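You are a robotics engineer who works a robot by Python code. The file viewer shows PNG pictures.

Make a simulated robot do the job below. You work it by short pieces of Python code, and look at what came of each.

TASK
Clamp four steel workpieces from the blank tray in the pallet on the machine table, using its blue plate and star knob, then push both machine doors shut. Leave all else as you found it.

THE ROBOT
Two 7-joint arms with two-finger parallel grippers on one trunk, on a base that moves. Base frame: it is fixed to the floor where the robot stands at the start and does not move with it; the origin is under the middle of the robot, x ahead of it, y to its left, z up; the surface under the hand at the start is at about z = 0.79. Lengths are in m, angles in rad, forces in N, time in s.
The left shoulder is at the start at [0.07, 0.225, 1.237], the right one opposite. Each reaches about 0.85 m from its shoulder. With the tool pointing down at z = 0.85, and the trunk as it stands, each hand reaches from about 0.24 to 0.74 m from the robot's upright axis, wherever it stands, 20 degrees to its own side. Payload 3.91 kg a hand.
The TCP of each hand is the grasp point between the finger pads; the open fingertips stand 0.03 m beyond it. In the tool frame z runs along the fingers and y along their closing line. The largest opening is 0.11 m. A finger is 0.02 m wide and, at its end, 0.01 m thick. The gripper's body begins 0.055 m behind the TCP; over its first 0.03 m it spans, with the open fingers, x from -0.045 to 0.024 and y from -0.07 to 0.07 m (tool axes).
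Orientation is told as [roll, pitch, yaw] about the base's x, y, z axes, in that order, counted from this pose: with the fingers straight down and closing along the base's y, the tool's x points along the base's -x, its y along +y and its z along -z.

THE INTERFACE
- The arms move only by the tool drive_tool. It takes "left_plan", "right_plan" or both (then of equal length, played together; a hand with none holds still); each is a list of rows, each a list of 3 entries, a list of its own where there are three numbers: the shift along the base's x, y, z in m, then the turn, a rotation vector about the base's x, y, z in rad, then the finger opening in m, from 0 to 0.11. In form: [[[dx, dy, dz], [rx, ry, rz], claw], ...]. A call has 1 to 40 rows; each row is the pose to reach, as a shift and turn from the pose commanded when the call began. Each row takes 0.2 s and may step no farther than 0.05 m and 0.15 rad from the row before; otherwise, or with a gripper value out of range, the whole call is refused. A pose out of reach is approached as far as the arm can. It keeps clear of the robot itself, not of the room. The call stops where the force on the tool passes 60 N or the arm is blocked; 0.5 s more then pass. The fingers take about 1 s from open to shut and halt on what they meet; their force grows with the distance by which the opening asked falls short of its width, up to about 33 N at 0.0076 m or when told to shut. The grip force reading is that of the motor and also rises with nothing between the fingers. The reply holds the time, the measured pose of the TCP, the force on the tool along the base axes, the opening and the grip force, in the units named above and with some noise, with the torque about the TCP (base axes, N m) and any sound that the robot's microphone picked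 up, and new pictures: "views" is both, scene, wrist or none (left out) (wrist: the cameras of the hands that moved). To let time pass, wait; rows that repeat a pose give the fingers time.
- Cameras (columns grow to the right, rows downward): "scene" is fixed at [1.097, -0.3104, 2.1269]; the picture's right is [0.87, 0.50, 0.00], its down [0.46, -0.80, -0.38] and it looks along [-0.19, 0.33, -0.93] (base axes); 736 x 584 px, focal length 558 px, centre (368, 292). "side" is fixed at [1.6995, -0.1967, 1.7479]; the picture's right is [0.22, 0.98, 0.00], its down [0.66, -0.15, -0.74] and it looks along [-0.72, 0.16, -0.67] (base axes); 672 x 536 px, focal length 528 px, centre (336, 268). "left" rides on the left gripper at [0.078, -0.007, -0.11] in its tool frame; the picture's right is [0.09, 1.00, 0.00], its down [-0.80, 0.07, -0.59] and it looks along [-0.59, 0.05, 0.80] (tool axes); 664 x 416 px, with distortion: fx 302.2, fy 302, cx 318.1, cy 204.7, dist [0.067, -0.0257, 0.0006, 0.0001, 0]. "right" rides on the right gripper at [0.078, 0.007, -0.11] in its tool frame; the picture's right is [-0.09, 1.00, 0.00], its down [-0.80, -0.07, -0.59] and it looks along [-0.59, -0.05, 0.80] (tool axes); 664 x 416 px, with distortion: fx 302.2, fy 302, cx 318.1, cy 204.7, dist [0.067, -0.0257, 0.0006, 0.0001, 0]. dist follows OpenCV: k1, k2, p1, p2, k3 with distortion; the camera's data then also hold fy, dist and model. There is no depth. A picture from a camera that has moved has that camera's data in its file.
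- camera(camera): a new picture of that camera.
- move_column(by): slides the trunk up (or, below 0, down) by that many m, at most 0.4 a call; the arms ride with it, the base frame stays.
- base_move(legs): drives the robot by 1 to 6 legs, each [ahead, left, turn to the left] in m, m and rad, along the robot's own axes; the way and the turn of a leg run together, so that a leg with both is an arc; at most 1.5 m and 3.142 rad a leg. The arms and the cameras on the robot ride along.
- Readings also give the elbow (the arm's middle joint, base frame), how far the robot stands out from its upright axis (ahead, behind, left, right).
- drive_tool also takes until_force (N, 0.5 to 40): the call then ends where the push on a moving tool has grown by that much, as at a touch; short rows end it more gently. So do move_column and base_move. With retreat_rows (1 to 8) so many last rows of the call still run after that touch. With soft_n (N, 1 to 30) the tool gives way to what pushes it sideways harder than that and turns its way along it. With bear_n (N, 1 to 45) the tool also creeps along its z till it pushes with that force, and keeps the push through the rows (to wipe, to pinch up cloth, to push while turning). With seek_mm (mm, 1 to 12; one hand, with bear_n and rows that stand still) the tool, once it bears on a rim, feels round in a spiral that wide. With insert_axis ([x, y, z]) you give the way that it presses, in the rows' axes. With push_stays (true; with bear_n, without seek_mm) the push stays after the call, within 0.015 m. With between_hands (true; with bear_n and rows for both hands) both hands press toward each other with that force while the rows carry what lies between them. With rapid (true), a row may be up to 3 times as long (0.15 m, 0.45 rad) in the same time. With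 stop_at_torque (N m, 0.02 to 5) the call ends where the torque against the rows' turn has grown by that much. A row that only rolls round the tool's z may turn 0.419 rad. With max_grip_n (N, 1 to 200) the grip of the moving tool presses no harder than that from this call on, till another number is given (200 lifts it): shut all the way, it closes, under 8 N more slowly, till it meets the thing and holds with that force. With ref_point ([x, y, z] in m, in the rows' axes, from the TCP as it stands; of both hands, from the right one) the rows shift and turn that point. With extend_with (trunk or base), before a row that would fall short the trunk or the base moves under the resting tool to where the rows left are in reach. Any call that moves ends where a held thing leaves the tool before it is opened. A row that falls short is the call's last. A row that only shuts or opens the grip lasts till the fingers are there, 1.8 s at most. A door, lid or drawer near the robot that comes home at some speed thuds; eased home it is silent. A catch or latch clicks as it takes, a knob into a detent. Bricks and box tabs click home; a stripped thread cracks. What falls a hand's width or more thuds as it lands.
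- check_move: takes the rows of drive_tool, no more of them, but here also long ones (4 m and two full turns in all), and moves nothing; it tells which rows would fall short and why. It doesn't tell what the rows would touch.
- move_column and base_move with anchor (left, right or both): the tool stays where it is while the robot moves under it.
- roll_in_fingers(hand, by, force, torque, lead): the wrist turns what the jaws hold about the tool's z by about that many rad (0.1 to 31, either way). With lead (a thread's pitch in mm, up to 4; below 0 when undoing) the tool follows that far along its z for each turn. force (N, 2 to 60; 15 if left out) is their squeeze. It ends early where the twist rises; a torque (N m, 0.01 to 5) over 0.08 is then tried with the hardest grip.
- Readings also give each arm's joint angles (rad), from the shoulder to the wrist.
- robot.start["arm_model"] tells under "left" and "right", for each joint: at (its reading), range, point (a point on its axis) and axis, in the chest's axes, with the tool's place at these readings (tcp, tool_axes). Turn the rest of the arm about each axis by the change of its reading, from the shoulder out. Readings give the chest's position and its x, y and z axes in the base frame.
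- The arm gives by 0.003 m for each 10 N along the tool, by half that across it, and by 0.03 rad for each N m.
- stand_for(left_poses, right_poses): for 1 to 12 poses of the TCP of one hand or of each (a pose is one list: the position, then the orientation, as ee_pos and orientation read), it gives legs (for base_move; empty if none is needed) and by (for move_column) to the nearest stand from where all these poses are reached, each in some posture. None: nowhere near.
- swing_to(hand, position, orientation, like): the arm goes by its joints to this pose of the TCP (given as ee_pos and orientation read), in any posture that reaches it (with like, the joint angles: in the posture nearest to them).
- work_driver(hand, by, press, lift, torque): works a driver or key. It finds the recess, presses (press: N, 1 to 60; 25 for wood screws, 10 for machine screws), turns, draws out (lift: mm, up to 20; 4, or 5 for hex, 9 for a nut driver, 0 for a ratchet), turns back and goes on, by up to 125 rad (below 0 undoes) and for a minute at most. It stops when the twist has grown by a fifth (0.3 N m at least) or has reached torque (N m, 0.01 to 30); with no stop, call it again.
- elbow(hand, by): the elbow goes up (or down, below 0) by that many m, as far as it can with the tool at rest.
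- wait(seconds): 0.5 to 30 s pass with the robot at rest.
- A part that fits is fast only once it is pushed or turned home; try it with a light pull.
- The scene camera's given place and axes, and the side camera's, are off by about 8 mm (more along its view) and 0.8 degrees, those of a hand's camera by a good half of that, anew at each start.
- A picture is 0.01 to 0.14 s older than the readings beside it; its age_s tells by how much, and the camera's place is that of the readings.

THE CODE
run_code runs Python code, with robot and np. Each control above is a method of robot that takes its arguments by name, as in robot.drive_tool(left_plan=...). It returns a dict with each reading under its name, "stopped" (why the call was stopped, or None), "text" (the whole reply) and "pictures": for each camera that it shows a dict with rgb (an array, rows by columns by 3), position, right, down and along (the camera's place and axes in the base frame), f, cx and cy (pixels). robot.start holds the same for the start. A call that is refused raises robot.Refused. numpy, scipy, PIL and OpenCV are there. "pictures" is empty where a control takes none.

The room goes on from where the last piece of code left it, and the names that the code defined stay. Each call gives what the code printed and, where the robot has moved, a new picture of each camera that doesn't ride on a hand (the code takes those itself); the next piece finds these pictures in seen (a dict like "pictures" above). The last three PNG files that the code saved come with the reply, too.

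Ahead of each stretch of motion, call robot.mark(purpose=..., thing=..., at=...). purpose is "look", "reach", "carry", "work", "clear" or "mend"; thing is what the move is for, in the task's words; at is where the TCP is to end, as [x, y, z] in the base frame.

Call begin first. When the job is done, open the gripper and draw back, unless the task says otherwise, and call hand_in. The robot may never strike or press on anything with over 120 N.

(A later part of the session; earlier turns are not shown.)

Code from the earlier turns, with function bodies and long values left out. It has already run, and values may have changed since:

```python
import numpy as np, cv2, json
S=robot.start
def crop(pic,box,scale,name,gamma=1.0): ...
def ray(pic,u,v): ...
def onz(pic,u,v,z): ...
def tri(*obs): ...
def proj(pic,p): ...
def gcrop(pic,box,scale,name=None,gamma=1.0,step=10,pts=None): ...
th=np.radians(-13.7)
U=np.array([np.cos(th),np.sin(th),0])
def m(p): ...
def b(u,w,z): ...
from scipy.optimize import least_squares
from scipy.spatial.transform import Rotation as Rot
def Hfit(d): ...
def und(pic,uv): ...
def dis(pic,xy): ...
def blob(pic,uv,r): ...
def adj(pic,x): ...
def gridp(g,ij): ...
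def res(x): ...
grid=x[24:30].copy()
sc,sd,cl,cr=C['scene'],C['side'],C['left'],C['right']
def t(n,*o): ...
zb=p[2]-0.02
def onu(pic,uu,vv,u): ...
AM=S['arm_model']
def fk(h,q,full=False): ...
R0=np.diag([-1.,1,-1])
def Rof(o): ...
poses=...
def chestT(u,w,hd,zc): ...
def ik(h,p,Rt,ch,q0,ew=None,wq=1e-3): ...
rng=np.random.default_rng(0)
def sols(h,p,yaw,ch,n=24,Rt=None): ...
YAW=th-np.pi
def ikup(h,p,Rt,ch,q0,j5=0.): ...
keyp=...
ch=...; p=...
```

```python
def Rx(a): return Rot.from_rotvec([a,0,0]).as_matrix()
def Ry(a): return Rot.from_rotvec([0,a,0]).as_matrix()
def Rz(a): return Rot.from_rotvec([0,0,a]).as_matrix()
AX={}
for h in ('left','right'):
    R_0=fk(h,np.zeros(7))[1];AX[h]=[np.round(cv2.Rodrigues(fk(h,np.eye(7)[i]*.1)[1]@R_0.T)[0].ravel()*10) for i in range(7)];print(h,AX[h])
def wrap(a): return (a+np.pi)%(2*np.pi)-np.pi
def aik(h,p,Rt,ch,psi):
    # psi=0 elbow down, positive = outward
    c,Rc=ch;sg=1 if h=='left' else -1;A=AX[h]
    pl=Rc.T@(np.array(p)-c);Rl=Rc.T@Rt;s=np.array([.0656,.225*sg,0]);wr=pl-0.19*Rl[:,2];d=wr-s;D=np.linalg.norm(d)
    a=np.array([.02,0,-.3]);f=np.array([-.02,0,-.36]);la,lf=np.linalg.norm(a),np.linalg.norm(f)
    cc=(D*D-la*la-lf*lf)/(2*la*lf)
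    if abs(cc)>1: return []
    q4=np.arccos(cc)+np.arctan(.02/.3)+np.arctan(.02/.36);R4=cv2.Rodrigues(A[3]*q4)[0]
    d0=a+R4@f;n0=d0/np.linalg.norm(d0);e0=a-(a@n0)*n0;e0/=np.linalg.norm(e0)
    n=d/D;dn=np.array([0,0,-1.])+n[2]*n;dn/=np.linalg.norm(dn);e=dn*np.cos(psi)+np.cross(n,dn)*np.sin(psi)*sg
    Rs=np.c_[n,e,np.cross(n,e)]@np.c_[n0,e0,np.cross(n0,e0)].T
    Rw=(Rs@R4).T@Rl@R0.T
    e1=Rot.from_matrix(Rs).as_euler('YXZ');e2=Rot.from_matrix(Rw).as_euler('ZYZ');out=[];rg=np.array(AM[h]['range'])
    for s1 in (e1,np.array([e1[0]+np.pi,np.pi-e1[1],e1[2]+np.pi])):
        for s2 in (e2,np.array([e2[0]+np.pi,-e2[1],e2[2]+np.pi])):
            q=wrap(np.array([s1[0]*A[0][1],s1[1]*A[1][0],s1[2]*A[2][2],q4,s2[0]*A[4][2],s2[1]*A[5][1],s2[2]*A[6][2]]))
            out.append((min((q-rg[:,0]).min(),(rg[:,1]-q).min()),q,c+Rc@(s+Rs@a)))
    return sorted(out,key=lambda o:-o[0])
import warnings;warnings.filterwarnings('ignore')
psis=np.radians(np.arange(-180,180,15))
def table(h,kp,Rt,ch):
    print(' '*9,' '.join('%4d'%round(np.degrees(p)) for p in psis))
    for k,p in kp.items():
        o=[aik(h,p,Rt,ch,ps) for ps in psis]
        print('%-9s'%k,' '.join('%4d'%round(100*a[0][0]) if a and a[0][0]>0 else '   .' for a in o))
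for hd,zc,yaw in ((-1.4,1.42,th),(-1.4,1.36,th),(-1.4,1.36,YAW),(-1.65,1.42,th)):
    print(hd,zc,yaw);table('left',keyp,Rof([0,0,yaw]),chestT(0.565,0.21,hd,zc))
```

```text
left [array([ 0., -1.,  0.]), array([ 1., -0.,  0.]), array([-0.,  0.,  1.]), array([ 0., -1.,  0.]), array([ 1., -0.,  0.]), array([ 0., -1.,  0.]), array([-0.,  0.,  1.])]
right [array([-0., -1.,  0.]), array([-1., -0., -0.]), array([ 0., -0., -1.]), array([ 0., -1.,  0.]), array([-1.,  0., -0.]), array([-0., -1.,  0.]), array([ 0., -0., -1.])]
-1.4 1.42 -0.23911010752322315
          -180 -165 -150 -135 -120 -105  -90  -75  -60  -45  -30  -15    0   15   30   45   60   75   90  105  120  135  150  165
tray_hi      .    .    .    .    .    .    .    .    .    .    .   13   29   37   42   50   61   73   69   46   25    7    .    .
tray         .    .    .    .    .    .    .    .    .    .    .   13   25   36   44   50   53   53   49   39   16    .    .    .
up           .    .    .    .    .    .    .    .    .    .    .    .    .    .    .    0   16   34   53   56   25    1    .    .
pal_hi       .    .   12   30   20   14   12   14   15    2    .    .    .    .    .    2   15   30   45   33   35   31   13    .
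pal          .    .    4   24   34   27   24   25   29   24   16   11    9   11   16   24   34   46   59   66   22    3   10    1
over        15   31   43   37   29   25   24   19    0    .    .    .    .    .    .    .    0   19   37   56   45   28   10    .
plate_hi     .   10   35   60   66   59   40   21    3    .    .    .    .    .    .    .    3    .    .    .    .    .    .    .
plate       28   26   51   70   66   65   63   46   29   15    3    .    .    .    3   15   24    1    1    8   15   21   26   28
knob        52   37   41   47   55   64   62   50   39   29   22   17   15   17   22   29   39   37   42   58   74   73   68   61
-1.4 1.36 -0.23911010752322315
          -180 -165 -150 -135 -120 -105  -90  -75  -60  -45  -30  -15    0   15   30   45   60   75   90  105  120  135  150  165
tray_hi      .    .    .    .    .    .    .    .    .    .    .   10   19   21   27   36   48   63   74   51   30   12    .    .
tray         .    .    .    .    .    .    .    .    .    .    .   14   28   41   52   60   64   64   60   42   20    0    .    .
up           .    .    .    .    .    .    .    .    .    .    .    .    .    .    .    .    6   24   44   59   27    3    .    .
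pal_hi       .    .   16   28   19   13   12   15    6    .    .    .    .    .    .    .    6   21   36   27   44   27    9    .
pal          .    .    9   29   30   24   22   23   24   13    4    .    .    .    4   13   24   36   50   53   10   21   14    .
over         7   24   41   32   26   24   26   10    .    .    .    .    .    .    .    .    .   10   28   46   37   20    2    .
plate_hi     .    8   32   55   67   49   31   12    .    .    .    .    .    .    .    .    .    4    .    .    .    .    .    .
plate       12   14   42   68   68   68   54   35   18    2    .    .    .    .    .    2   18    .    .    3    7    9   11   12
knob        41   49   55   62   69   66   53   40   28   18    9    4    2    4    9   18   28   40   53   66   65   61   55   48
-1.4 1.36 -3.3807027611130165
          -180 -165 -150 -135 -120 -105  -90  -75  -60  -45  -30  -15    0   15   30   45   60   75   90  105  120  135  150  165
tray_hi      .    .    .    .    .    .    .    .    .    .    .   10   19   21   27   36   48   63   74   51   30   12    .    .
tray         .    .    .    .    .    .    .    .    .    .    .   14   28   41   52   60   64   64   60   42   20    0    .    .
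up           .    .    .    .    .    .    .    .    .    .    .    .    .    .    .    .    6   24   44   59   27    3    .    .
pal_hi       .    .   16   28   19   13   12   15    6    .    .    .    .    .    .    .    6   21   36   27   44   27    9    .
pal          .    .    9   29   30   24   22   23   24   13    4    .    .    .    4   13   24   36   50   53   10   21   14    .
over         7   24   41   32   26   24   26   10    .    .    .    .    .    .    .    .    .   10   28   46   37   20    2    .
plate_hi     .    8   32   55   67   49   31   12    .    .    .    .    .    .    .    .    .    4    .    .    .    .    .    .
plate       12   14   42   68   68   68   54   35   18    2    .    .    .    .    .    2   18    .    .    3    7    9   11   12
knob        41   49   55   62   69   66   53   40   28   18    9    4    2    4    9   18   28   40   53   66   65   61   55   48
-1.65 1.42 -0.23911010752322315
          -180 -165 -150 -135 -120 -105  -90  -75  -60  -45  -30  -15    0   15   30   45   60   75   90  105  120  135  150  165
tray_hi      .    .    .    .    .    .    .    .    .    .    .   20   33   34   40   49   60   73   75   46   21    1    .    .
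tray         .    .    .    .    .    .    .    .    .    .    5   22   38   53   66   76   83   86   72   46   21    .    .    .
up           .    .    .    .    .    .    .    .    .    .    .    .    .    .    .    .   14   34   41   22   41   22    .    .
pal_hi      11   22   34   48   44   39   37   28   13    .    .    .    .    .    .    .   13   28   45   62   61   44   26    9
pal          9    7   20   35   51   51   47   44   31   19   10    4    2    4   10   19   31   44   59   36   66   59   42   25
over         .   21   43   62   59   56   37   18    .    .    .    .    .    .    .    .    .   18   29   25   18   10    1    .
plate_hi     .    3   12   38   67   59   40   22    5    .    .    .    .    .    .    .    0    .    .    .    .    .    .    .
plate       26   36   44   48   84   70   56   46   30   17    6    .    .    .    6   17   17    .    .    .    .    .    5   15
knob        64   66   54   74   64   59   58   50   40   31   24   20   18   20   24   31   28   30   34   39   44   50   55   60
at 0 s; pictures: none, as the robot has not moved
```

```python
def rv(a,q): return cv2.Rodrigues(np.array(a,float)*q)[0]
def aik(h,p,Rt,ch,q5):
    c,Rc=ch;sg=1 if h=='left' else -1;A=AX[h]
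    pl=Rc.T@(np.array(p)-c);Rl=Rc.T@Rt;s=np.array([.0656,.225*sg,0]);zt=Rl[:,2];d=pl-0.19*zt-s;D=np.linalg.norm(d)
    R5=rv(A[4],q5);a=np.array([.02,0,-.3]);f=np.array([-.02,0,-.285])+R5@[0,0,-.075]
    la,lf=np.linalg.norm(a),np.hypot(f[0],f[2])
    cc=(D*D-f[1]**2-la*la-lf*lf)/(2*la*lf)
    if abs(cc)>1: return []
    q4=np.arccos(cc)+np.arctan(.02/.3)+np.arctan(.02/-f[2]);R4=rv(A[3],q4)
    d0=a+R4@f;n0=d0/np.linalg.norm(d0);e0=a-(a@n0)*n0;e0/=np.linalg.norm(e0);B0=np.c_[n0,e0,np.cross(n0,e0)]
    y=B0.T@(R4@R5@[0,1,0]);n=d/D;dn=np.array([0,0,-1.])+n[2]*n;dn/=np.linalg.norm(dn);sd_=np.cross(n,dn)
    z=np.array([zt@n,zt@dn,zt@sd_]);aa=y[1]*z[1]+y[2]*z[2];bb=y[1]*z[2]-y[2]*z[1];k=-y[0]*z[0]/max(np.hypot(aa,bb),1e-9)
    if abs(k)>1: return []
    out=[];rg=np.array(AM[h]['range'])
    for s_ in (1,-1):
        psi=wrap(np.arctan2(bb,aa)+s_*np.arccos(k));e=dn*np.cos(psi)+sd_*np.sin(psi)
        Rs=np.c_[n,e,np.cross(n,e)]@B0.T;Rw=(Rs@R4@R5).T@Rl@R0.T
        e1=Rot.from_matrix(Rs).as_euler('YXZ');e2=Rot.from_matrix(Rw).as_euler('YXZ')
        for s1 in (e1,np.array([e1[0]+np.pi,np.pi-e1[1],e1[2]+np.pi])):
            q=wrap(np.array([s1[0]*A[0][1],s1[1]*A[1][0],s1[2]*A[2][2],q4,q5,e2[0]*A[5][1],e2[2]*A[6][2]]))
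            out.append((min((q-rg[:,0]).min(),(rg[:,1]-q).min()),q,c+Rc@(s+Rs@a),psi*sg))
    return sorted(out,key=lambda o:-o[0])
ch0=(np.array(S['chest position']),np.array(S['chest axes']).T)
print(aik('left',S['left_ee_pos'],Rof([0,0,0]),ch0,-1.463)[:2])
q5s=np.arange(-1.4,1.41,0.2)
def table(h,kp,Rt,ch):
    print(' '*9,' '.join('%3d'%round(10*p) for p in q5s),' down | up')
    for k,p in kp.items():
        o=[aik(h,p,Rt,ch,ps) for ps in q5s];s=''
        for fam in (-1,1):
            oo=[[a for a in x if a[1][5]*fam>0] for x in o]
            s+=' '.join('%3d'%round(100*a[0][0]) if a and a[0][0]>0 else '  .' for a in oo)+' |'
        print('%-9s'%k,s)
for hd,zc,yaw in ((-1.4,1.43,th),(-1.4,1.36,YAW),(-1.2,1.43,th),(-1.65,1.43,th)):
    print(hd,zc,yaw);table('left',keyp,Rof([0,0,yaw]),chestT(0.565,0.21,hd,zc))
```

```text
[(np.float64(0.0030799999999999716), array([ 2.7448,  0.2036, -2.459 ,  1.4141, -1.463 ,  1.1677,  2.2877]), array([0.2008, 0.2731, 1.5026]), np.float64(2.768964323623022)), (np.float64(-0.3723809906775384), array([-0.3968,  2.938 ,  0.6826,  1.4141, -1.463 ,  1.1677,  2.2877]), array([0.2008, 0.2731, 1.5026]), np.float64(2.768964323623022))]
-1.4 1.43 -0.23911010752322315
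          -14 -12 -10  -8  -6  -4  -2   0   2   4   6   8  10  12  14  down | up
tray_hi     7  27  43  26  27  28  29  29  29  29  27  25  23  19   7 |  .   .   .  21   2   .   .   .   .   .   .   .   .   .   . |
tray        .   .   .  28  35  32  28  24  19  12   4   .   .   .   . |  .   .   .  23   .   .   .   .   .   .   .   .   .   .   . |
up          .   .   .   .   .   .   .   .   .   .   .   .   .   .   . |  7  27  24   6   .   .   .   .   .   .   .   .   .   .   . |
pal_hi      .   .   .   .   .   .   .   .   .   .   .   .   .   .   . |  7   .   .   .   .   .   .   .   .   .   7  18  31  27   7 |
pal         .   1   5   7   9  10  11  11  11  10   9   7   5   1   . |  7  13   .   .   3   .   .   .   .   .   .  10  25  27   7 |
over        .   .   .   .   .   .   .   .   .   .   .   .   .   .   . |  7  16   7   .   .   .   7  17  24  33  42  53  47  27   7 |
plate_hi    .   .   .   .   .   .   .   .   .   .   .   .   .   .   . |  7  10   5   2   .   .   .   .   .   4   .   .   .   6   7 |
plate       7   .   .   .   .   .   .   .   .   .   .   .   .   .   7 |  .  27  31  32  32  32  32  24  13   1   .   .   4  14   . |
knob        7  16  15  16  17  17  17  17  17  17  17  16  15  16   7 |  7  27  47  63  47  31  15   .   .   4  20  36  47  27   7 |
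-1.4 1.36 -3.3807027611130165
          -14 -12 -10  -8  -6  -4  -2   0   2   4   6   8  10  12  14  down | up
tray_hi     7  27   8  13  17  18  19  19  19  18  17  15  11   6   . |  .   .  42  23   7   .   .   .   .   .   .   .   .   .   . |
tray        .  27  40  36  34  32  30  28  26  22  18  12   3   .   . |  .   .   .  22   .   .   .   .   .   .   .   .   .   .   . |
up          .   .   .   .   .   .   .   .   .   .   .   .   .   .   . |  7  27  19   3   .   .   .   .   .   .   .   .   .   .   . |
pal_hi      .   .   .   .   .   .   .   .   .   .   .   .   .   .   . |  7  11   3   .   .   .   .   .   .   .   7  17  28  27   7 |
pal         .   .   .   .   .   .   .   .   .   .   .   .   .   .   . |  7   4   8   3   .   .   .   .   .   .   0  11  23  27   7 |
over        .   .   .   .   .   .   .   .   .   .   .   .   .   .   . |  7  19   8   .   .   .   2   7  13  20  28  37  47  27   7 |
plate_hi    .   .   .   .   .   .   .   .   .   .   .   .   .   .   . |  5   .   .   .   .   .   .   .   .   3  13  24  35  27   7 |
plate       .   .   .   .   .   .   .   .   .   .   .   .   .   .   . |  7  21  19  17  15  14  13  12  12  16  33  51  47  27   7 |
knob        .   .   .   .   .   1   .   .   2   1   .   .   .   .   . |  7  27  47  57  51  47  43  41  39  42  51  62  47  27   7 |
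-1.2 1.43 -0.23911010752322315
          -14 -12 -10  -8  -6  -4  -2   0   2   4   6   8  10  12  14  down | up
tray_hi     .  21  16  16  16  17  17  16  15  13  11   7   1   .   . |  .   .  13   5   .   .   .   .   .   .   .   .   .   .   . |
tray        .   .   .   .  10  11   9   6   1   .   .   .   .   .   . |  .   .   .   .   .   .   .   .   .   .   .   .   .   .   . |
up          .   .   .   .   .   .   .   .   .   .   .   .   .   .   . |  7  27  33  17   4   .   .   .   .   .   .   .   .   .   . |
pal_hi      .   .   .   .   .   .   .   .   .   .   .   .   .   .   . |  7   4   .   .   .   .   .   .   .   .   .   .  11  26   7 |
pal         .  27  28  24  22  22  21  21  21  22  22  24  28  27   . |  .   9   .   .   .   .   .   .   .   .   .   .   3  11   . |
over        .   .   .   .   .   .   .   .   .   .   .   .   .   .   . |  7  12   2   .   .   .   .   .   0  10  20  30  37  27   7 |
plate_hi    .   .   .   .   .   .   .   .   .   .   .   .   .   .   . |  7  27  20  12   5   .   .   0   3   .   .   .   8  16   7 |
plate       7   .   .   .   .   .   .   .   .   .   .   .   .   .   7 |  .  27  47  50  43  35  24  13   2   .   .   4  14  24   . |
knob        7  21  18  18  18  19  19  19  19  19  18  18  18  21   7 |  7  13   3  15  20  22   7   .   .   9  16  24  33  27   7 |
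-1.65 1.43 -0.23911010752322315
          -14 -12 -10  -8  -6  -4  -2   0   2   4   6   8  10  12  14  down | up
tray_hi     7  27  47  32  34  35  35  35  35  35  34  34  32  27   7 |  .   .   .   .   1   .   .   .   .   .   .   .   .   .   . |
tray        .   .   .  46  53  48  43  38  32  26  18   6   .   .   . |  .   .   .   .   9   .   .   .   .   .   .   .   .   .   . |
up          .   .   .   .   .   .   .   .   .   .   .   .   .   .   . |  7  22  23   8   .   .   .   .   .   .   .   .   .   .   . |
pal_hi      .   .   .   .   .   .   .   .   .   .   .   .   .   .   . |  7   1   .   .   7   9   3  11  18  27  35  44  47  27   7 |
pal         .   .   .   .   0   2   4   4   4   2   0   .   .   .   . |  7  13   .   .   3  17  17  10   4  11  20  31  43  27   7 |
over        .   .   .   .   .   .   .   .   .   .   .   .   .   .   . |  7  25  16   8   .   .   .   .   9  20  32  44  47  27   7 |
plate_hi    .   .   .   .   .   .   .   .   .   .   .   .   .   .   . |  .   .   .   .   .   .   .   .   0   5   3   .   .   .   7 |
plate       .   .   .   .   .   .   .   .   .   .   .   .   .   .   7 |  .   .   3   8  12  17  23  29  24  12   .   .   .   7   . |
knob        7  27  22  21  20  20  21  21  21  20  20  21  22  27   7 |  7  27  47  67  58  41  25   9   .   .  11  28  47  27   . |
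at 0 s; pictures: none, as the robot has not moved
```

```python
def fam(q): return ('A' if q[1]<np.pi/2 else 'B')+('-' if q[2]<0 or q[1]>np.pi/2 else '+')+('u' if q[5]>0 else 'd')
def marg6(h,q):
    rg=np.array(AM[h]['range'])[:6];return min((q[:6]-rg[:,0]).min(),(rg[:,1]-q[:6]).min())
def fams(h,kp,Rt,ch,only=None):
    for k,p in kp.items():
        D={}
        for q5 in np.linspace(-1.45,1.45,30):
            for o in aik(h,p,Rt,ch,q5):
                mg=marg6(h,o[1])
                if mg>0: D.setdefault(fam(o[1]),[]).append((mg,o[1],m(o[2])))
        print(k)
        for f,v in sorted(D.items()):
            if only and f not in only: continue
            bst=max(v,key=lambda o:o[0])
            print('   ',f,'q5 %.1f..%.1f'%(v[0][1][4],v[-1][1][4]),'best %.2f'%bst[0],np.round(bst[1],2),np.round(bst[2],2),'el0',np.round(v[0][2],2))
for hd,zc in ((-1.2,1.43),(-1.5,1.40)):
    print('====',hd,zc);fams('left',keyp,Rof([0,0,YAW]),chestT(0.565,0.2,hd,zc))
```

```text
==== -1.2 1.43
tray_hi
    A-d q5 -1.3..1.1 best 0.23 [ 1.26 -0.17 -1.94  1.05 -1.15 -0.12  0.65] [0.89 0.01 1.33] el0 [0.83 0.09 1.19]
    A-u q5 -1.0..-0.8 best 0.19 [ 1.35 -0.22 -2.1   1.09 -1.05  0.02  0.76] [ 0.88 -0.    1.36] el0 [ 0.88 -0.    1.36]
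tray
    A-d q5 -0.9..0.2 best 0.16 [ 0.53 -0.25 -0.9   0.59 -0.55 -1.04 -0.8 ] [0.81 0.09 1.19] el0 [0.81 0.05 1.23]
up
    A-u q5 -1.4..-0.5 best 0.38 [ 2.03  0.25 -2.19  1.63 -1.05  0.41  0.75] [0.99 0.08 1.55] el0 [1.02 0.09 1.47]
pal_hi
    A+u q5 0.8..1.5 best 0.25 [ 1.99 -0.04  2.32  1.01  1.15  0.73  1.56] [0.95 0.04 1.54] el0 [0.96 0.06 1.57]
    A-u q5 -1.4..-1.1 best 0.14 [ 2.    0.51 -2.43  0.97 -1.25  0.66 -0.21] [1.04 0.15 1.53] el0 [1.05 0.15 1.5 ]
pal
    A+d q5 -1.2..1.3 best 0.27 [ 1.07  0.27  0.32  0.56 -1.15 -1.74 -1.43] [1.01 0.11 1.31] el0 [1.02 0.11 1.33]
    A+u q5 1.0..1.3 best 0.22 [1.63 0.16 2.32 0.44 1.25 0.7  1.83] [1.01 0.07 1.43] el0 [1.   0.06 1.47]
    A-d q5 -1.3..1.2 best 0.27 [ 1.08  0.16 -0.09  0.56  1.15 -1.74  2.86] [0.98 0.08 1.31] el0 [1.04 0.11 1.37]
    A-u q5 -1.3..-1.0 best 0.22 [ 1.63  0.33 -2.35  0.44 -1.25  0.7  -0.4 ] [1.02 0.08 1.43] el0 [1.   0.06 1.41]
over
    A+u q5 0.1..1.5 best 0.39 [ 2.33 -0.01  2.15  1.63  0.95  0.72  0.91] [0.93 0.09 1.63] el0 [0.95 0.19 1.67]
    B-u q5 -1.4..-0.6 best 0.28 [-0.42  2.28  0.12  1.59 -1.15  0.63 -0.25] [1.03 0.32 1.6 ] el0 [1.06 0.34 1.55]
plate_hi
    A+u q5 0.0..1.5 best 0.52 [2.38 0.39 1.66 1.79 0.95 0.62 0.18] [1.01 0.19 1.62] el0 [0.95 0.31 1.68]
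    B-u q5 -1.4..-0.5 best 0.26 [ 0.56  2.3  -1.01  1.76 -1.15  0.53 -0.85] [0.93 0.48 1.59] el0 [0.94 0.51 1.54]
plate
    A+d q5 1.5..1.5 best 0.02 [ 1.49  0.47  1.73  1.6   1.45 -0.08  0.47] [1.06 0.15 1.41] el0 [1.06 0.15 1.41]
    A+u q5 -0.2..1.3 best 0.62 [2.08 0.6  1.95 1.72 0.85 0.32 0.18] [1.06 0.2  1.54] el0 [1.02 0.37 1.6 ]
    B-d q5 -1.4..-1.4 best 0.02 [ 1.73  2.04 -1.84  1.6  -1.45 -0.08 -1.05] [0.95 0.53 1.41] el0 [0.95 0.53 1.41]
    B-u q5 -1.3..0.8 best 0.52 [ 0.72  2.04 -1.37  1.7  -0.95  0.27 -0.82] [0.97 0.49 1.52] el0 [0.95 0.52 1.43]
knob
    A+d q5 -1.4..1.5 best 0.22 [ 0.64  0.84  1.02  0.64 -1.25 -1.78 -2.14] [1.05 0.31 1.29] el0 [1.07 0.33 1.33]
    A+u q5 0.1..1.5 best 0.35 [1.79 0.82 2.21 0.78 1.05 0.65 0.8 ] [1.09 0.25 1.46] el0 [1.08 0.28 1.51]
    A-u q5 -1.4..-1.1 best 0.22 [ 1.75  1.24 -2.31  0.64 -1.25  0.49 -1.14] [1.08 0.34 1.44] el0 [1.08 0.33 1.41]
    B-u q5 -1.0..0.5 best 0.23 [-0.92  2.12 -0.34  1.01 -0.35  0.86 -0.35] [1.08 0.31 1.51] el0 [1.08 0.34 1.46]
==== -1.5 1.4
tray_hi
    A-d q5 -1.4..1.5 best 0.42 [ 1.46  0.22 -2.06  1.52 -1.05 -0.08  0.99] [ 0.94 -0.06  1.36] el0 [0.73 0.1  1.12]
    A-u q5 -0.9..-0.6 best 0.27 [ 1.62  0.11 -2.3   1.56 -0.85  0.06  1.14] [ 0.91 -0.08  1.4 ] el0 [ 0.91 -0.08  1.4 ]
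tray
    A-d q5 -1.0..1.0 best 0.52 [ 0.4   0.12 -0.74  1.07 -0.95 -1.13 -0.3 ] [0.86 0.08 1.13] el0 [0.88 0.06 1.15]
    A-u q5 -0.8..-0.6 best 0.23 [ 1.25  0.01 -2.34  1.13 -0.75  0.    0.94] [ 0.88 -0.07  1.29] el0 [ 0.88 -0.07  1.29]
up
    A-u q5 -1.4..-1.0 best 0.28 [ 2.22  0.7  -2.29  1.94 -1.15  0.35  0.83] [1.03 0.07 1.53] el0 [1.06 0.07 1.46]
    B-u q5 -1.3..-1.0 best 0.13 [-1.02  2.39  0.98  1.93 -1.25  0.3   0.8 ] [1.05 0.07 1.51] el0 [1.05 0.07 1.49]
pal_hi
    A+u q5 0.1..1.5 best 0.42 [2.18 0.15 2.11 1.38 1.05 0.71 1.28] [ 0.93 -0.01  1.56] el0 [0.96 0.07 1.61]
    A-u q5 -1.4..-1.4 best 0.02 [ 2.36  1.05 -2.54  1.26 -1.45  0.42 -0.26] [1.08 0.16 1.5 ] el0 [1.08 0.16 1.5 ]
    B-u q5 -1.4..-0.5 best 0.30 [-0.6   2.27  0.18  1.35 -1.15  0.66 -0.1 ] [1.06 0.15 1.55] el0 [1.08 0.16 1.5 ]
pal
    A+u q5 0.5..1.5 best 0.38 [1.92 0.26 2.18 1.13 1.05 0.6  1.39] [ 0.97 -0.03  1.49] el0 [0.99 0.01 1.54]
    A-u q5 -1.4..-1.2 best 0.14 [ 2.    0.99 -2.43  1.06 -1.25  0.44 -0.27] [1.08 0.12 1.46] el0 [1.09 0.12 1.42]
    B-u q5 -1.2..-0.2 best 0.23 [-0.93  2.32  0.18  1.19 -0.85  0.7   0.02] [1.06 0.1  1.51] el0 [1.08 0.12 1.46]
over
    A+u q5 -0.0..1.5 best 0.52 [2.45 0.19 1.79 1.76 0.95 0.76 0.72] [0.93 0.05 1.62] el0 [0.94 0.18 1.67]
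    B-u q5 -1.4..-0.8 best 0.23 [ 0.24  2.33 -0.62  1.73 -1.15  0.68 -0.34] [1.01 0.3  1.6 ] el0 [1.03 0.32 1.55]
plate_hi
    A+u q5 0.5..1.5 best 0.35 [2.61 0.68 1.17 1.7  1.05 0.68 0.1 ] [1.03 0.16 1.6 ] el0 [0.98 0.21 1.64]
    B-u q5 -1.4..1.5 best 0.17 [-0.68  2.4  -2.    1.66  1.25  0.58  0.18] [1.05 0.15 1.57] el0 [0.91 0.45 1.53]
plate
    A+u q5 0.5..1.5 best 0.52 [2.34 0.94 1.49 1.67 0.95 0.36 0.08] [1.08 0.17 1.51] el0 [1.04 0.24 1.57]
    B-u q5 -1.4..1.1 best 0.36 [-0.67  2.21 -1.68  1.69  0.85  0.41  0.02] [1.07 0.18 1.53] el0 [0.93 0.47 1.4 ]
knob
    A+d q5 -1.4..1.5 best 0.12 [ 0.13  0.8   1.42  1.09 -0.05 -1.89  2.99] [1.03 0.24 1.21] el0 [1.07 0.26 1.28]
    A+u q5 -0.2..1.5 best 0.60 [2.37 1.15 1.8  0.94 0.85 0.78 0.48] [1.09 0.21 1.47] el0 [1.08 0.26 1.5 ]
    B-u q5 -1.4..1.1 best 0.66 [ 0.16  1.9  -1.22  0.97 -0.75  0.82 -0.78] [1.07 0.3  1.48] el0 [1.08 0.31 1.4 ]
at 0 s; pictures: none, as the robot has not moved
```

```python
def arcleg(cur,goal):
    dth=goal[2]-cur[2];d=np.array(goal[:2])-cur[:2];a=-(cur[2]+dth/2)
    k=1 if abs(dth)<1e-6 else (dth/2)/np.sin(dth/2)
    v=k*np.array([[np.cos(a),-np.sin(a)],[np.sin(a),np.cos(a)]])@d
    return [float(v[0]),float(v[1]),float(dth)]
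g=b(0.56,0.205,0);goal=[g[0],g[1],-1.42]
g=b(0.16,0.19,0);mid=[g[0],g[1],-0.5]
robot.mark(purpose='reach',thing='steel workpieces in the blank tray',at=[0.83,-0.39,1.29])
r=robot.base_move(legs=[arcleg(np.zeros(3),mid)]);cur=np.array(r['robot x, y, heading']);print(r['stopped'],cur,mid)
if r['stopped'] is None and np.linalg.norm(cur[:2]-mid[:2])<0.035:
    r=robot.base_move(legs=[arcleg(cur,goal)]);print(goal)
    if r['stopped'] is None: r=robot.move_column(by=0.17)
print(r['text'])
```

```text
None [ 0.2017  0.1485 -0.5   ] [np.float64(0.20044710695209095), np.float64(0.14670022942905375), -0.5]
[np.float64(0.5926193271421337), np.float64(0.06653820780277098), -1.42]
time_s: 8.4
left_ee_pos: [0.8288, -0.3867, 1.4577]
left_orientation: [-0.001, 0.001, -1.423]
left_force: [1.6, -0.6, 0.1]
left_moment: [0.01, -0.02, 0.01]
left_width: 0.1102
left_grasp_force: 0.1
left_joint angles: [2.749, 0.216, -2.452, 1.433, -1.463, 1.159, 2.295]
left_elbow: [0.8947, -0.0857, 1.6731]
right_ee_pos: [0.4712, -0.3625, 1.4016]
right_orientation: [-0.001, 0.001, -1.419]
right_force: [-0.1, 0.3, 0.4]
right_moment: [0.01, -0.01, 0.0]
right_width: 0.1103
right_grasp_force: 0.1
right_joint angles: [-0.37, 2.553, 0.934, 1.913, -1.449, 0.923, 2.627]
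right_elbow: [0.2415, -0.1665, 1.6438]
trunk travel left (down, up): [-0.902, 0.038]
robot x, y, heading: [0.5888, 0.0641, -1.416]
stands out: [0.538, 0.265, 0.353, 0.455]
chest position: [0.5895, 0.0619, 1.4058]
chest axes: [[0.151, -0.9885, -0.0038], [0.9885, 0.151, 0.0003], [0.0003, -0.0038, 1.0]]
at 8 s; pictures: scene, side
```

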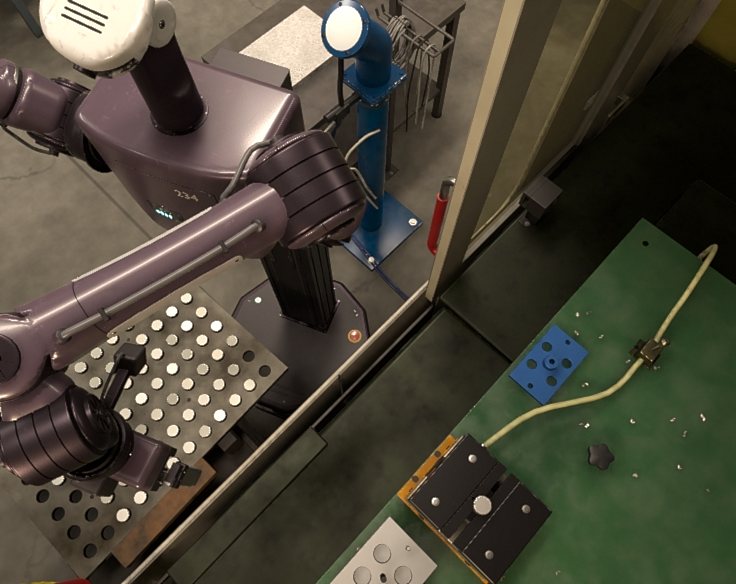

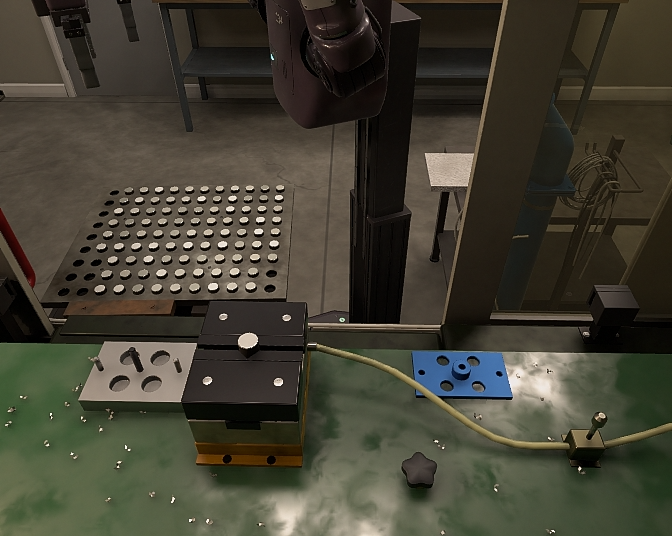

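```python
last=r
SH=[]
def snap(tag,h='left',n=3):
    rs=[robot.camera(camera=h) for _ in range(n)]
    pic=dict(rs[-1]['pictures'][h]);pic['rgb']=np.mean([x['pictures'][h]['rgb'] for x in rs],0).round().astype(np.uint8)
    pic['tag']=tag;pic['ee']=np.array(last[h+'_ee_pos']);pic['R']=Rof(last[h+'_orientation']);pic['w']=last[h+'_width'];pic['h']=h
    pic['allpos']=np.array([x['pictures'][h]['position'] for x in rs])
    SH.append(pic);return pic
rr=robot.camera(camera='left');print(rr.keys(),rr['text'])
p1=snap('stand');print(p1['allpos'],p1['R'].T@(p1['position']-p1['ee']))
p2=snap('standR','right');print(p2['R'].T@(p2['position']-p2['ee']))
gcrop(p1,(0,0,664,416),2,'a.png',0.6,20);gcrop(p2,(0,0,664,416),2,'b.png',0.6,20)
def curch(r=None):
    r=r or last;return np.array(r['chest position']),np.array(r['chest axes']).T
kp={'tray_hi':b(0.73,-0.12,0.95),'tray':b(0.73,-0.12,0.82),'tray1':b(0.73,-0.03,0.82),'up':b(0.85,-0.13,1.12),'pal_hi':b(1.19,-0.07,1.18),'pal_hi2':b(1.24,-0.07,1.18),'pal':b(1.24,-0.12,1.13),'stud':b(1.215,-0.095,1.22),'over':b(1.22,0.1,1.27),'plate_hi':b(1.2,0.395,1.25),'plate':b(1.2,0.395,1.105),'knob':b(1.368,0.3125,1.11)}
fams('left',kp,Rof([0,0,YAW]),curch())
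```

```text
dict_keys(['stopped', 'text', 'taken', 'pictures']) taken
[[ 0.8105 -0.3114  1.567 ]
 [ 0.8105 -0.3114  1.567 ]
 [ 0.8105 -0.3114  1.567 ]] [ 0.0773 -0.0071 -0.1092]
[ 0.0782  0.0071 -0.1106]
tray_hi
    A-d q5 -1.4..1.5 best 0.42 [ 1.44  0.26 -2.08  1.73 -1.05 -0.21  1.05] [ 0.96 -0.02  1.36] el0 [0.7  0.18 1.12]
    A-u q5 -0.6..-0.5 best 0.09 [ 1.75 -0.01 -2.48  1.78 -0.65  0.    1.32] [ 0.89 -0.06  1.44] el0 [ 0.89 -0.06  1.44]
tray
    A-d q5 -1.0..1.0 best 0.58 [ 0.18  0.18 -0.71  1.33 -0.85 -1.24 -0.45] [0.85 0.18 1.12] el0 [0.89 0.14 1.14]
tray1
    A-d q5 -1.0..1.0 best 0.73 [-0.11  0.33 -0.68  1.63 -0.65 -1.27 -0.61] [0.86 0.27 1.12] el0 [0.91 0.23 1.13]
up
    A-u q5 -1.4..-0.8 best 0.32 [ 2.07  0.57 -2.24  2.02 -1.05  0.21  0.97] [1.02 0.06 1.52] el0 [1.05 0.07 1.42]
pal_hi
    A+u q5 0.3..1.5 best 0.42 [2.08 0.02 2.14 1.45 1.05 0.57 1.28] [ 0.91 -0.01  1.54] el0 [0.95 0.06 1.6 ]
    A-u q5 -1.4..-1.3 best 0.12 [ 2.22  1.04 -2.44  1.37 -1.35  0.36 -0.17] [1.08 0.19 1.49] el0 [1.08 0.2  1.47]
    B-u q5 -1.4..-0.5 best 0.32 [-0.76  2.21  0.39  1.42 -1.15  0.51 -0.06] [1.06 0.18 1.53] el0 [1.08 0.2  1.47]
pal_hi2
    A+u q5 0.3..1.5 best 0.39 [2.05 0.2  2.18 1.21 1.05 0.67 1.3 ] [0.96 0.01 1.53] el0 [0.98 0.06 1.58]
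    A-u q5 -1.4..-1.3 best 0.12 [ 2.12  0.97 -2.43  1.1  -1.35  0.44 -0.34] [1.07 0.17 1.49] el0 [1.08 0.17 1.47]
    B-u q5 -1.4..-0.5 best 0.27 [-0.89  2.26  0.4   1.18 -1.15  0.61 -0.21] [1.06 0.16 1.52] el0 [1.08 0.17 1.47]
pal
    A+d q5 -0.8..0.8 best 0.06 [ 0.7   0.36  0.37  1.17  0.05 -1.95 -2.52] [0.97 0.09 1.21] el0 [0.97 0.06 1.22]
    A+u q5 0.6..1.5 best 0.32 [1.83 0.23 2.19 0.93 1.15 0.59 1.54] [ 0.98 -0.    1.47] el0 [0.99 0.02 1.51]
    A-u q5 -1.4..-1.1 best 0.22 [ 1.86  0.81 -2.34  0.88 -1.25  0.51 -0.32] [1.06 0.11 1.45] el0 [1.07 0.11 1.42]
    B-u q5 -1.0..-0.5 best 0.09 [-1.06  2.48  0.21  1.08 -0.75  0.79  0.09] [1.04 0.09 1.5 ] el0 [1.05 0.1  1.49]
stud
    A+u q5 0.5..1.5 best 0.36 [2.14 0.13 2.21 1.26 1.05 0.75 1.35] [0.94 0.01 1.56] el0 [0.95 0.06 1.59]
    A-u q5 -1.4..-1.3 best 0.03 [ 2.24  0.87 -2.54  1.15 -1.35  0.54 -0.25] [1.06 0.15 1.52] el0 [1.07 0.16 1.5 ]
    B-u q5 -1.4..-0.6 best 0.22 [-0.84  2.32  0.46  1.19 -1.25  0.63 -0.19] [1.05 0.15 1.53] el0 [1.07 0.16 1.5 ]
over
    A+u q5 -0.4..1.5 best 0.52 [2.42 0.16 1.91 1.7  0.95 0.76 0.79] [0.93 0.07 1.62] el0 [0.95 0.22 1.66]
    B-u q5 -1.4..-0.6 best 0.28 [ 0.05  2.28 -0.41  1.66 -1.15  0.68 -0.32] [1.01 0.3  1.6 ] el0 [1.04 0.33 1.55]
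plate_hi
    A+u q5 0.3..1.5 best 0.42 [2.52 0.61 1.32 1.71 1.05 0.66 0.15] [1.02 0.17 1.6 ] el0 [0.96 0.24 1.65]
    B-u q5 -1.4..1.5 best 0.11 [-0.87  2.45 -1.88  1.65  1.35  0.5   0.28] [1.04 0.15 1.55] el0 [0.92 0.47 1.53]
plate
    A+u q5 0.2..1.5 best 0.62 [2.33 0.85 1.64 1.68 0.85 0.4  0.08] [1.06 0.19 1.53] el0 [1.03 0.28 1.59]
    B-u q5 -1.4..1.0 best 0.27 [-0.81  2.29 -1.5   1.68  0.85  0.4   0.08] [1.06 0.19 1.53] el0 [0.93 0.49 1.4 ]
knob
    A+d q5 -1.4..1.5 best 0.14 [ 0.25  0.79  1.21  1.04  0.05 -1.86  2.95] [1.02 0.26 1.22] el0 [1.06 0.29 1.3 ]
    A+u q5 -1.0..1.5 best 0.55 [2.18 1.09 2.02 0.89 0.85 0.8  0.53] [1.08 0.23 1.47] el0 [1.08 0.31 1.45]
    A-u q5 -1.4..-1.4 best 0.02 [ 1.61  1.51 -1.89  0.44 -1.45  0.25 -1.44] [1.08 0.3  1.4 ] el0 [1.08 0.3  1.4 ]
    B-u q5 -1.3..1.0 best 0.69 [-0.27  1.88 -0.78  0.92 -0.75  0.83 -0.75] [1.07 0.3  1.48] el0 [1.08 0.31 1.42]
at 8 s; pictures: a.png, b.png
```

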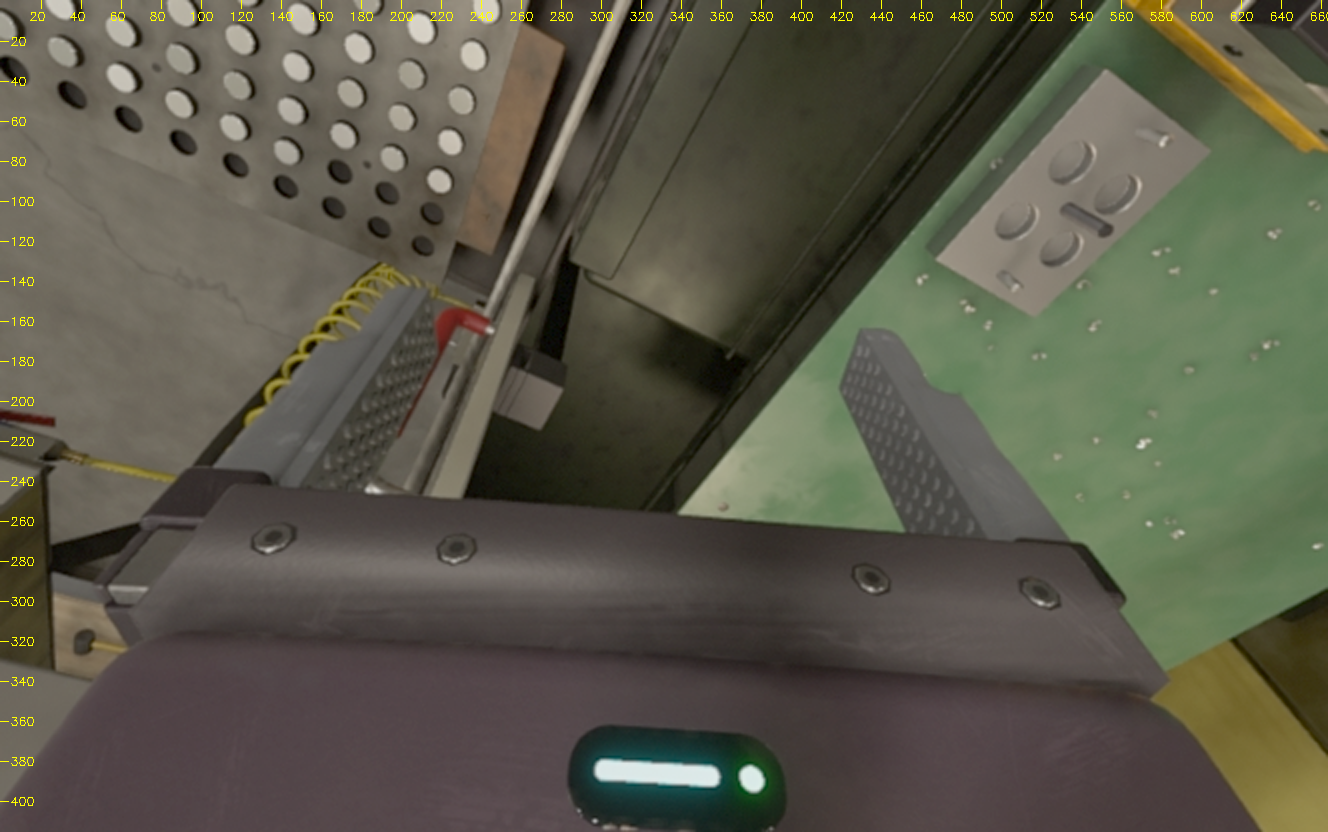

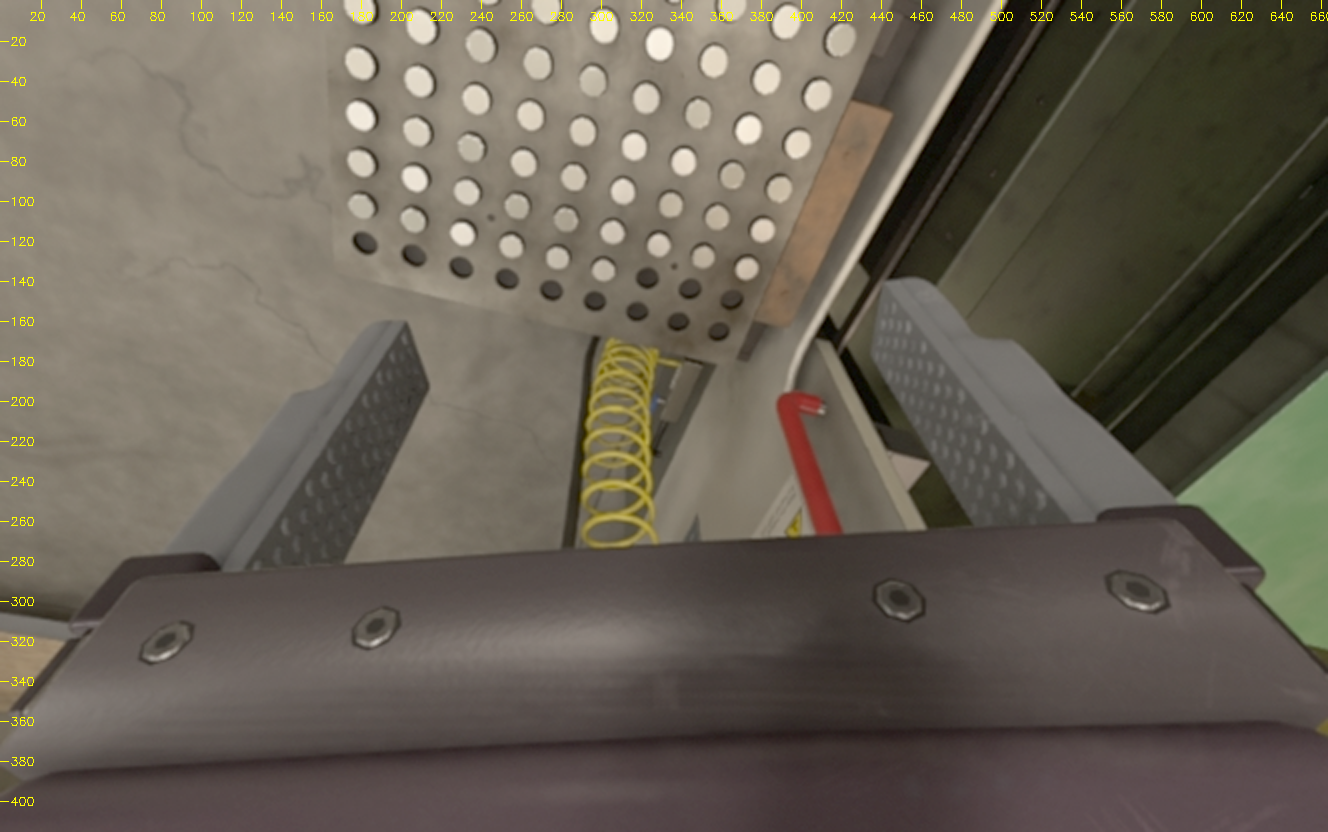

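```python
from scipy.ndimage import gaussian_filter1d
MT={};MP={'left':np.array([.078,-.0069,-.11]),'right':np.array([.078,.0069,-.11])}
for h,sg in(('left',1),('right',-1)):
    rt=np.array([.0880*sg,.99612,0]);al=np.array([-.594*rt[1],.594*rt[0],np.sqrt(1-.594**2)]);MT[h]=np.c_[rt,np.cross(al,rt),al]
def toolpose(pic,h='left'):
    Rc=np.c_[pic['right'],pic['down'],pic['along']];R=Rot.from_matrix(Rc@MT[h].T).as_matrix()
    return pic['position']-R@MP[h],R
def now(h='left'): return toolpose(robot.camera(camera=h)['pictures'][h],h)
def rpy(R): return Rot.from_matrix(R@R0.T).as_euler('xyz')
CMD={}
def sync(h='left'):
    p,R=now(h);CMD[h]=[p,R,CMD[h][2] if h in CMD else 0.11]
sync('left');sync('right')
def mkrows(h,wps,R1=None,op=None,vmax=0.048,wmax=0.14,nmin=2,smooth=0.03,opfrac=(0,0.8),rotfrac=(0,1),rvec=None,n=None):
    p0,Ra,o0=CMD[h];pts=np.array([p0]+[np.array(w,float) for w in wps])
    seg=np.linalg.norm(np.diff(pts,axis=0),axis=1)+1e-9;s=np.r_[0,np.cumsum(seg)];L=s[-1]
    N=401;ss=np.linspace(0,L,N);Q=np.c_[[np.interp(ss,s,pts[:,k]) for k in range(3)]].T
    if len(wps)>1 and smooth:
        E=np.vstack([2*Q[0]-Q[:0:-1],Q,2*Q[-1]-Q[-2::-1]]);Q=gaussian_filter1d(E,min(smooth/L*N,90),axis=0)[N-1:2*N-1]
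    s=np.r_[0,np.cumsum(np.linalg.norm(np.diff(Q,axis=0),axis=1)+1e-12)];L=s[-1]
    w=np.zeros(3) if R1 is None else Rot.from_matrix(R1@Ra.T).as_rotvec()
    if rvec is not None: w=np.array(rvec,float)
    o1=o0 if op is None else op
    for k in ([n] if n else range(nmin,41)):
        v=np.minimum(np.minimum(np.arange(k)+1,k-np.arange(k)),2.5);f=np.cumsum(v)/v.sum();mx=v.max()/v.sum()
        fr=np.clip((f-rotfrac[0])/(rotfrac[1]-rotfrac[0]),0,1)
        if mx*L<=vmax and np.diff(np.r_[0,fr]).max()*np.linalg.norm(w)<=wmax: break
    fo=np.clip((f-opfrac[0])/(opfrac[1]-opfrac[0]),0,1)
    return [[[float(np.interp(a*L,s,Q[:,k])-p0[k]) for k in range(3)],(w*c).tolist(),float(o0+(o1-o0)*d)] for a,c,d in zip(f,fr,fo)]
def rep(r,h='left'):
    p,R=now(h)
    print('t=%.1f'%r['time_s'],'stop:',r['stopped'],'| m',m(p),'rpy',np.round(rpy(R),3),'F',r[h+'_force'],'M',r[h+'_moment'],'w',r[h+'_width'],'g',r[h+'_grasp_force'],'\n    q',r[h+'_joint angles'],'el',np.round(m(r[h+'_elbow']),3),'zc',r['chest position'][2])
    for k in r:
        if k not in S and k not in('taken',): print('    ',k,':',r[k])
def run(h,rows,**kw):
    global last
    r=robot.drive_tool(**{h+'_plan':rows},**kw);last=r
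    c=CMD[h];CMD[h]=[c[0]+rows[-1][0],Rot.from_rotvec(rows[-1][1]).as_matrix()@c[1],rows[-1][2]]
    if r['stopped'] or 'bear_n' in kw or 'soft_n' in kw: sync(h)
    rep(r,h);return r
def go(wps,R1=None,op=None,h='left',kw={},**k): return run(h,mkrows(h,wps,R1,op,**k),**kw)
def chk(wps,R1=None,op=None,h='left',**k): print(robot.check_move(**{h+'_plan':mkrows(h,wps,R1,op,**k)})['text'])
RY=Rof([0,0,YAW])
w1=gridp(grid,(8,3))[0];print(m(w1))
chk([w1+[0,0,.2],w1+[0,0,.025]],RY,0.042)
chk([w1+[0,0,.2],w1+[0,0,.025],w1+[0,0,.25],b(1.0,-0.12,1.18),b(1.24,-0.12,1.17),b(1.24,-0.12,1.13)],RY,0.042,rotfrac=(0,0.45))
```

```text
[ 0.7297 -0.1243  0.7975]
every row is in reach
every row is in reach
at 8 s; pictures: scene, side
```

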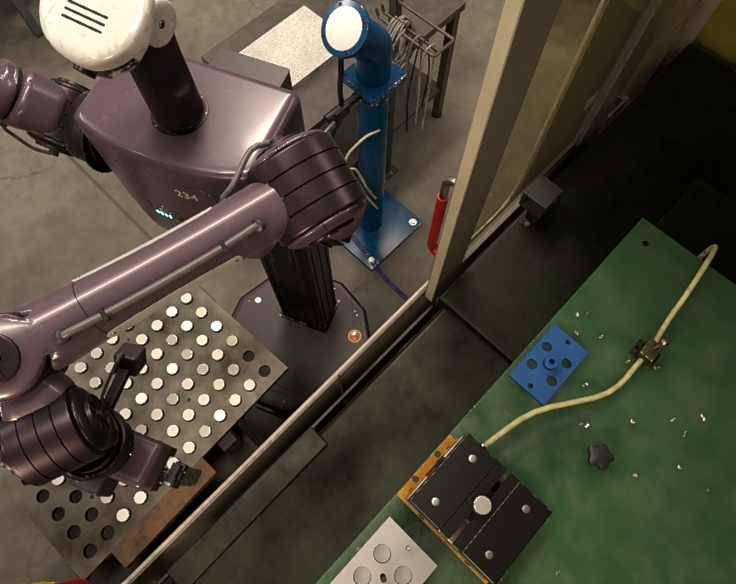

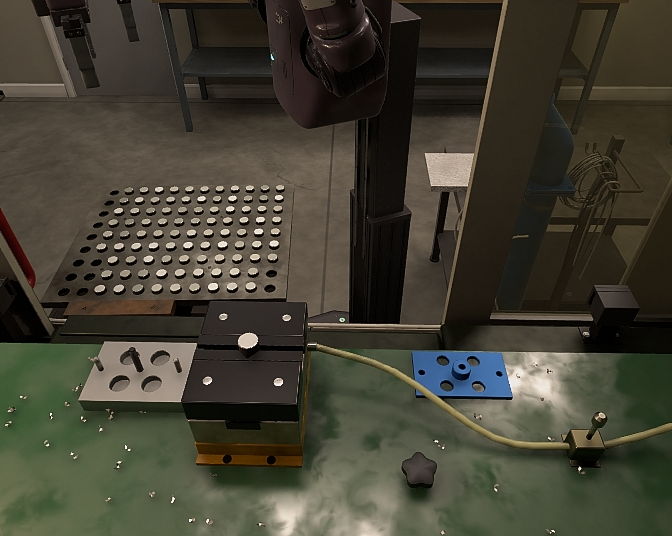

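```python
w1=gridp(grid,(8,1))[0]
chk([w1+[0,0,.2],w1+[0,0,.025]],RY,0.042)
robot.mark(purpose='reach',thing='first steel workpiece in the blank tray',at=(w1+[0,0,.022]).tolist())
go([w1+b(0.03,-0.03,.21)],Rof([0,0,-2.85]),0.06);p3=snap('mid')
go([w1+[0,0,.07]],RY,0.042);p4=snap('hover1')
gcrop(p3,(0,0,664,416),2,'a.png',0.8,20);gcrop(p4,(0,0,664,416),2,'b.png',0.8,20)
print(m(CMD['left'][0]))
```

```text
every row is in reach
t=11.8 stop: None | m [ 0.7568 -0.0564  1.0088] rpy [-0.002 -0.    -2.849] F [0.0, 0.1, -0.3] M [0.04, 0.0, -0.01] w 0.0607 g 0.0 
    q [1.712, 0.37, -2.229, 2.121, -0.977, -0.185, 1.792] el [ 0.988 -0.001  1.436] zc 1.4068
     left joints allow a turn about the tool's z of : [4.887, -1.222]
t=13.6 stop: None | m [ 0.7266 -0.0264  0.8699] rpy [-0.002 -0.005  2.91 ] F [-0.1, -0.1, 0.0] M [0.02, 0.0, -0.02] w 0.0437 g 0.1 
    q [1.22, 0.319, -2.21, 1.798, -0.892, -0.483, 1.035] el [0.966 0.007 1.296] zc 1.4043
     left joints allow a turn about the tool's z of : [4.189, -5.585]
[ 0.7264 -0.0274  0.8675]
at 14 s; pictures: scene, side, a.png, b.png
```

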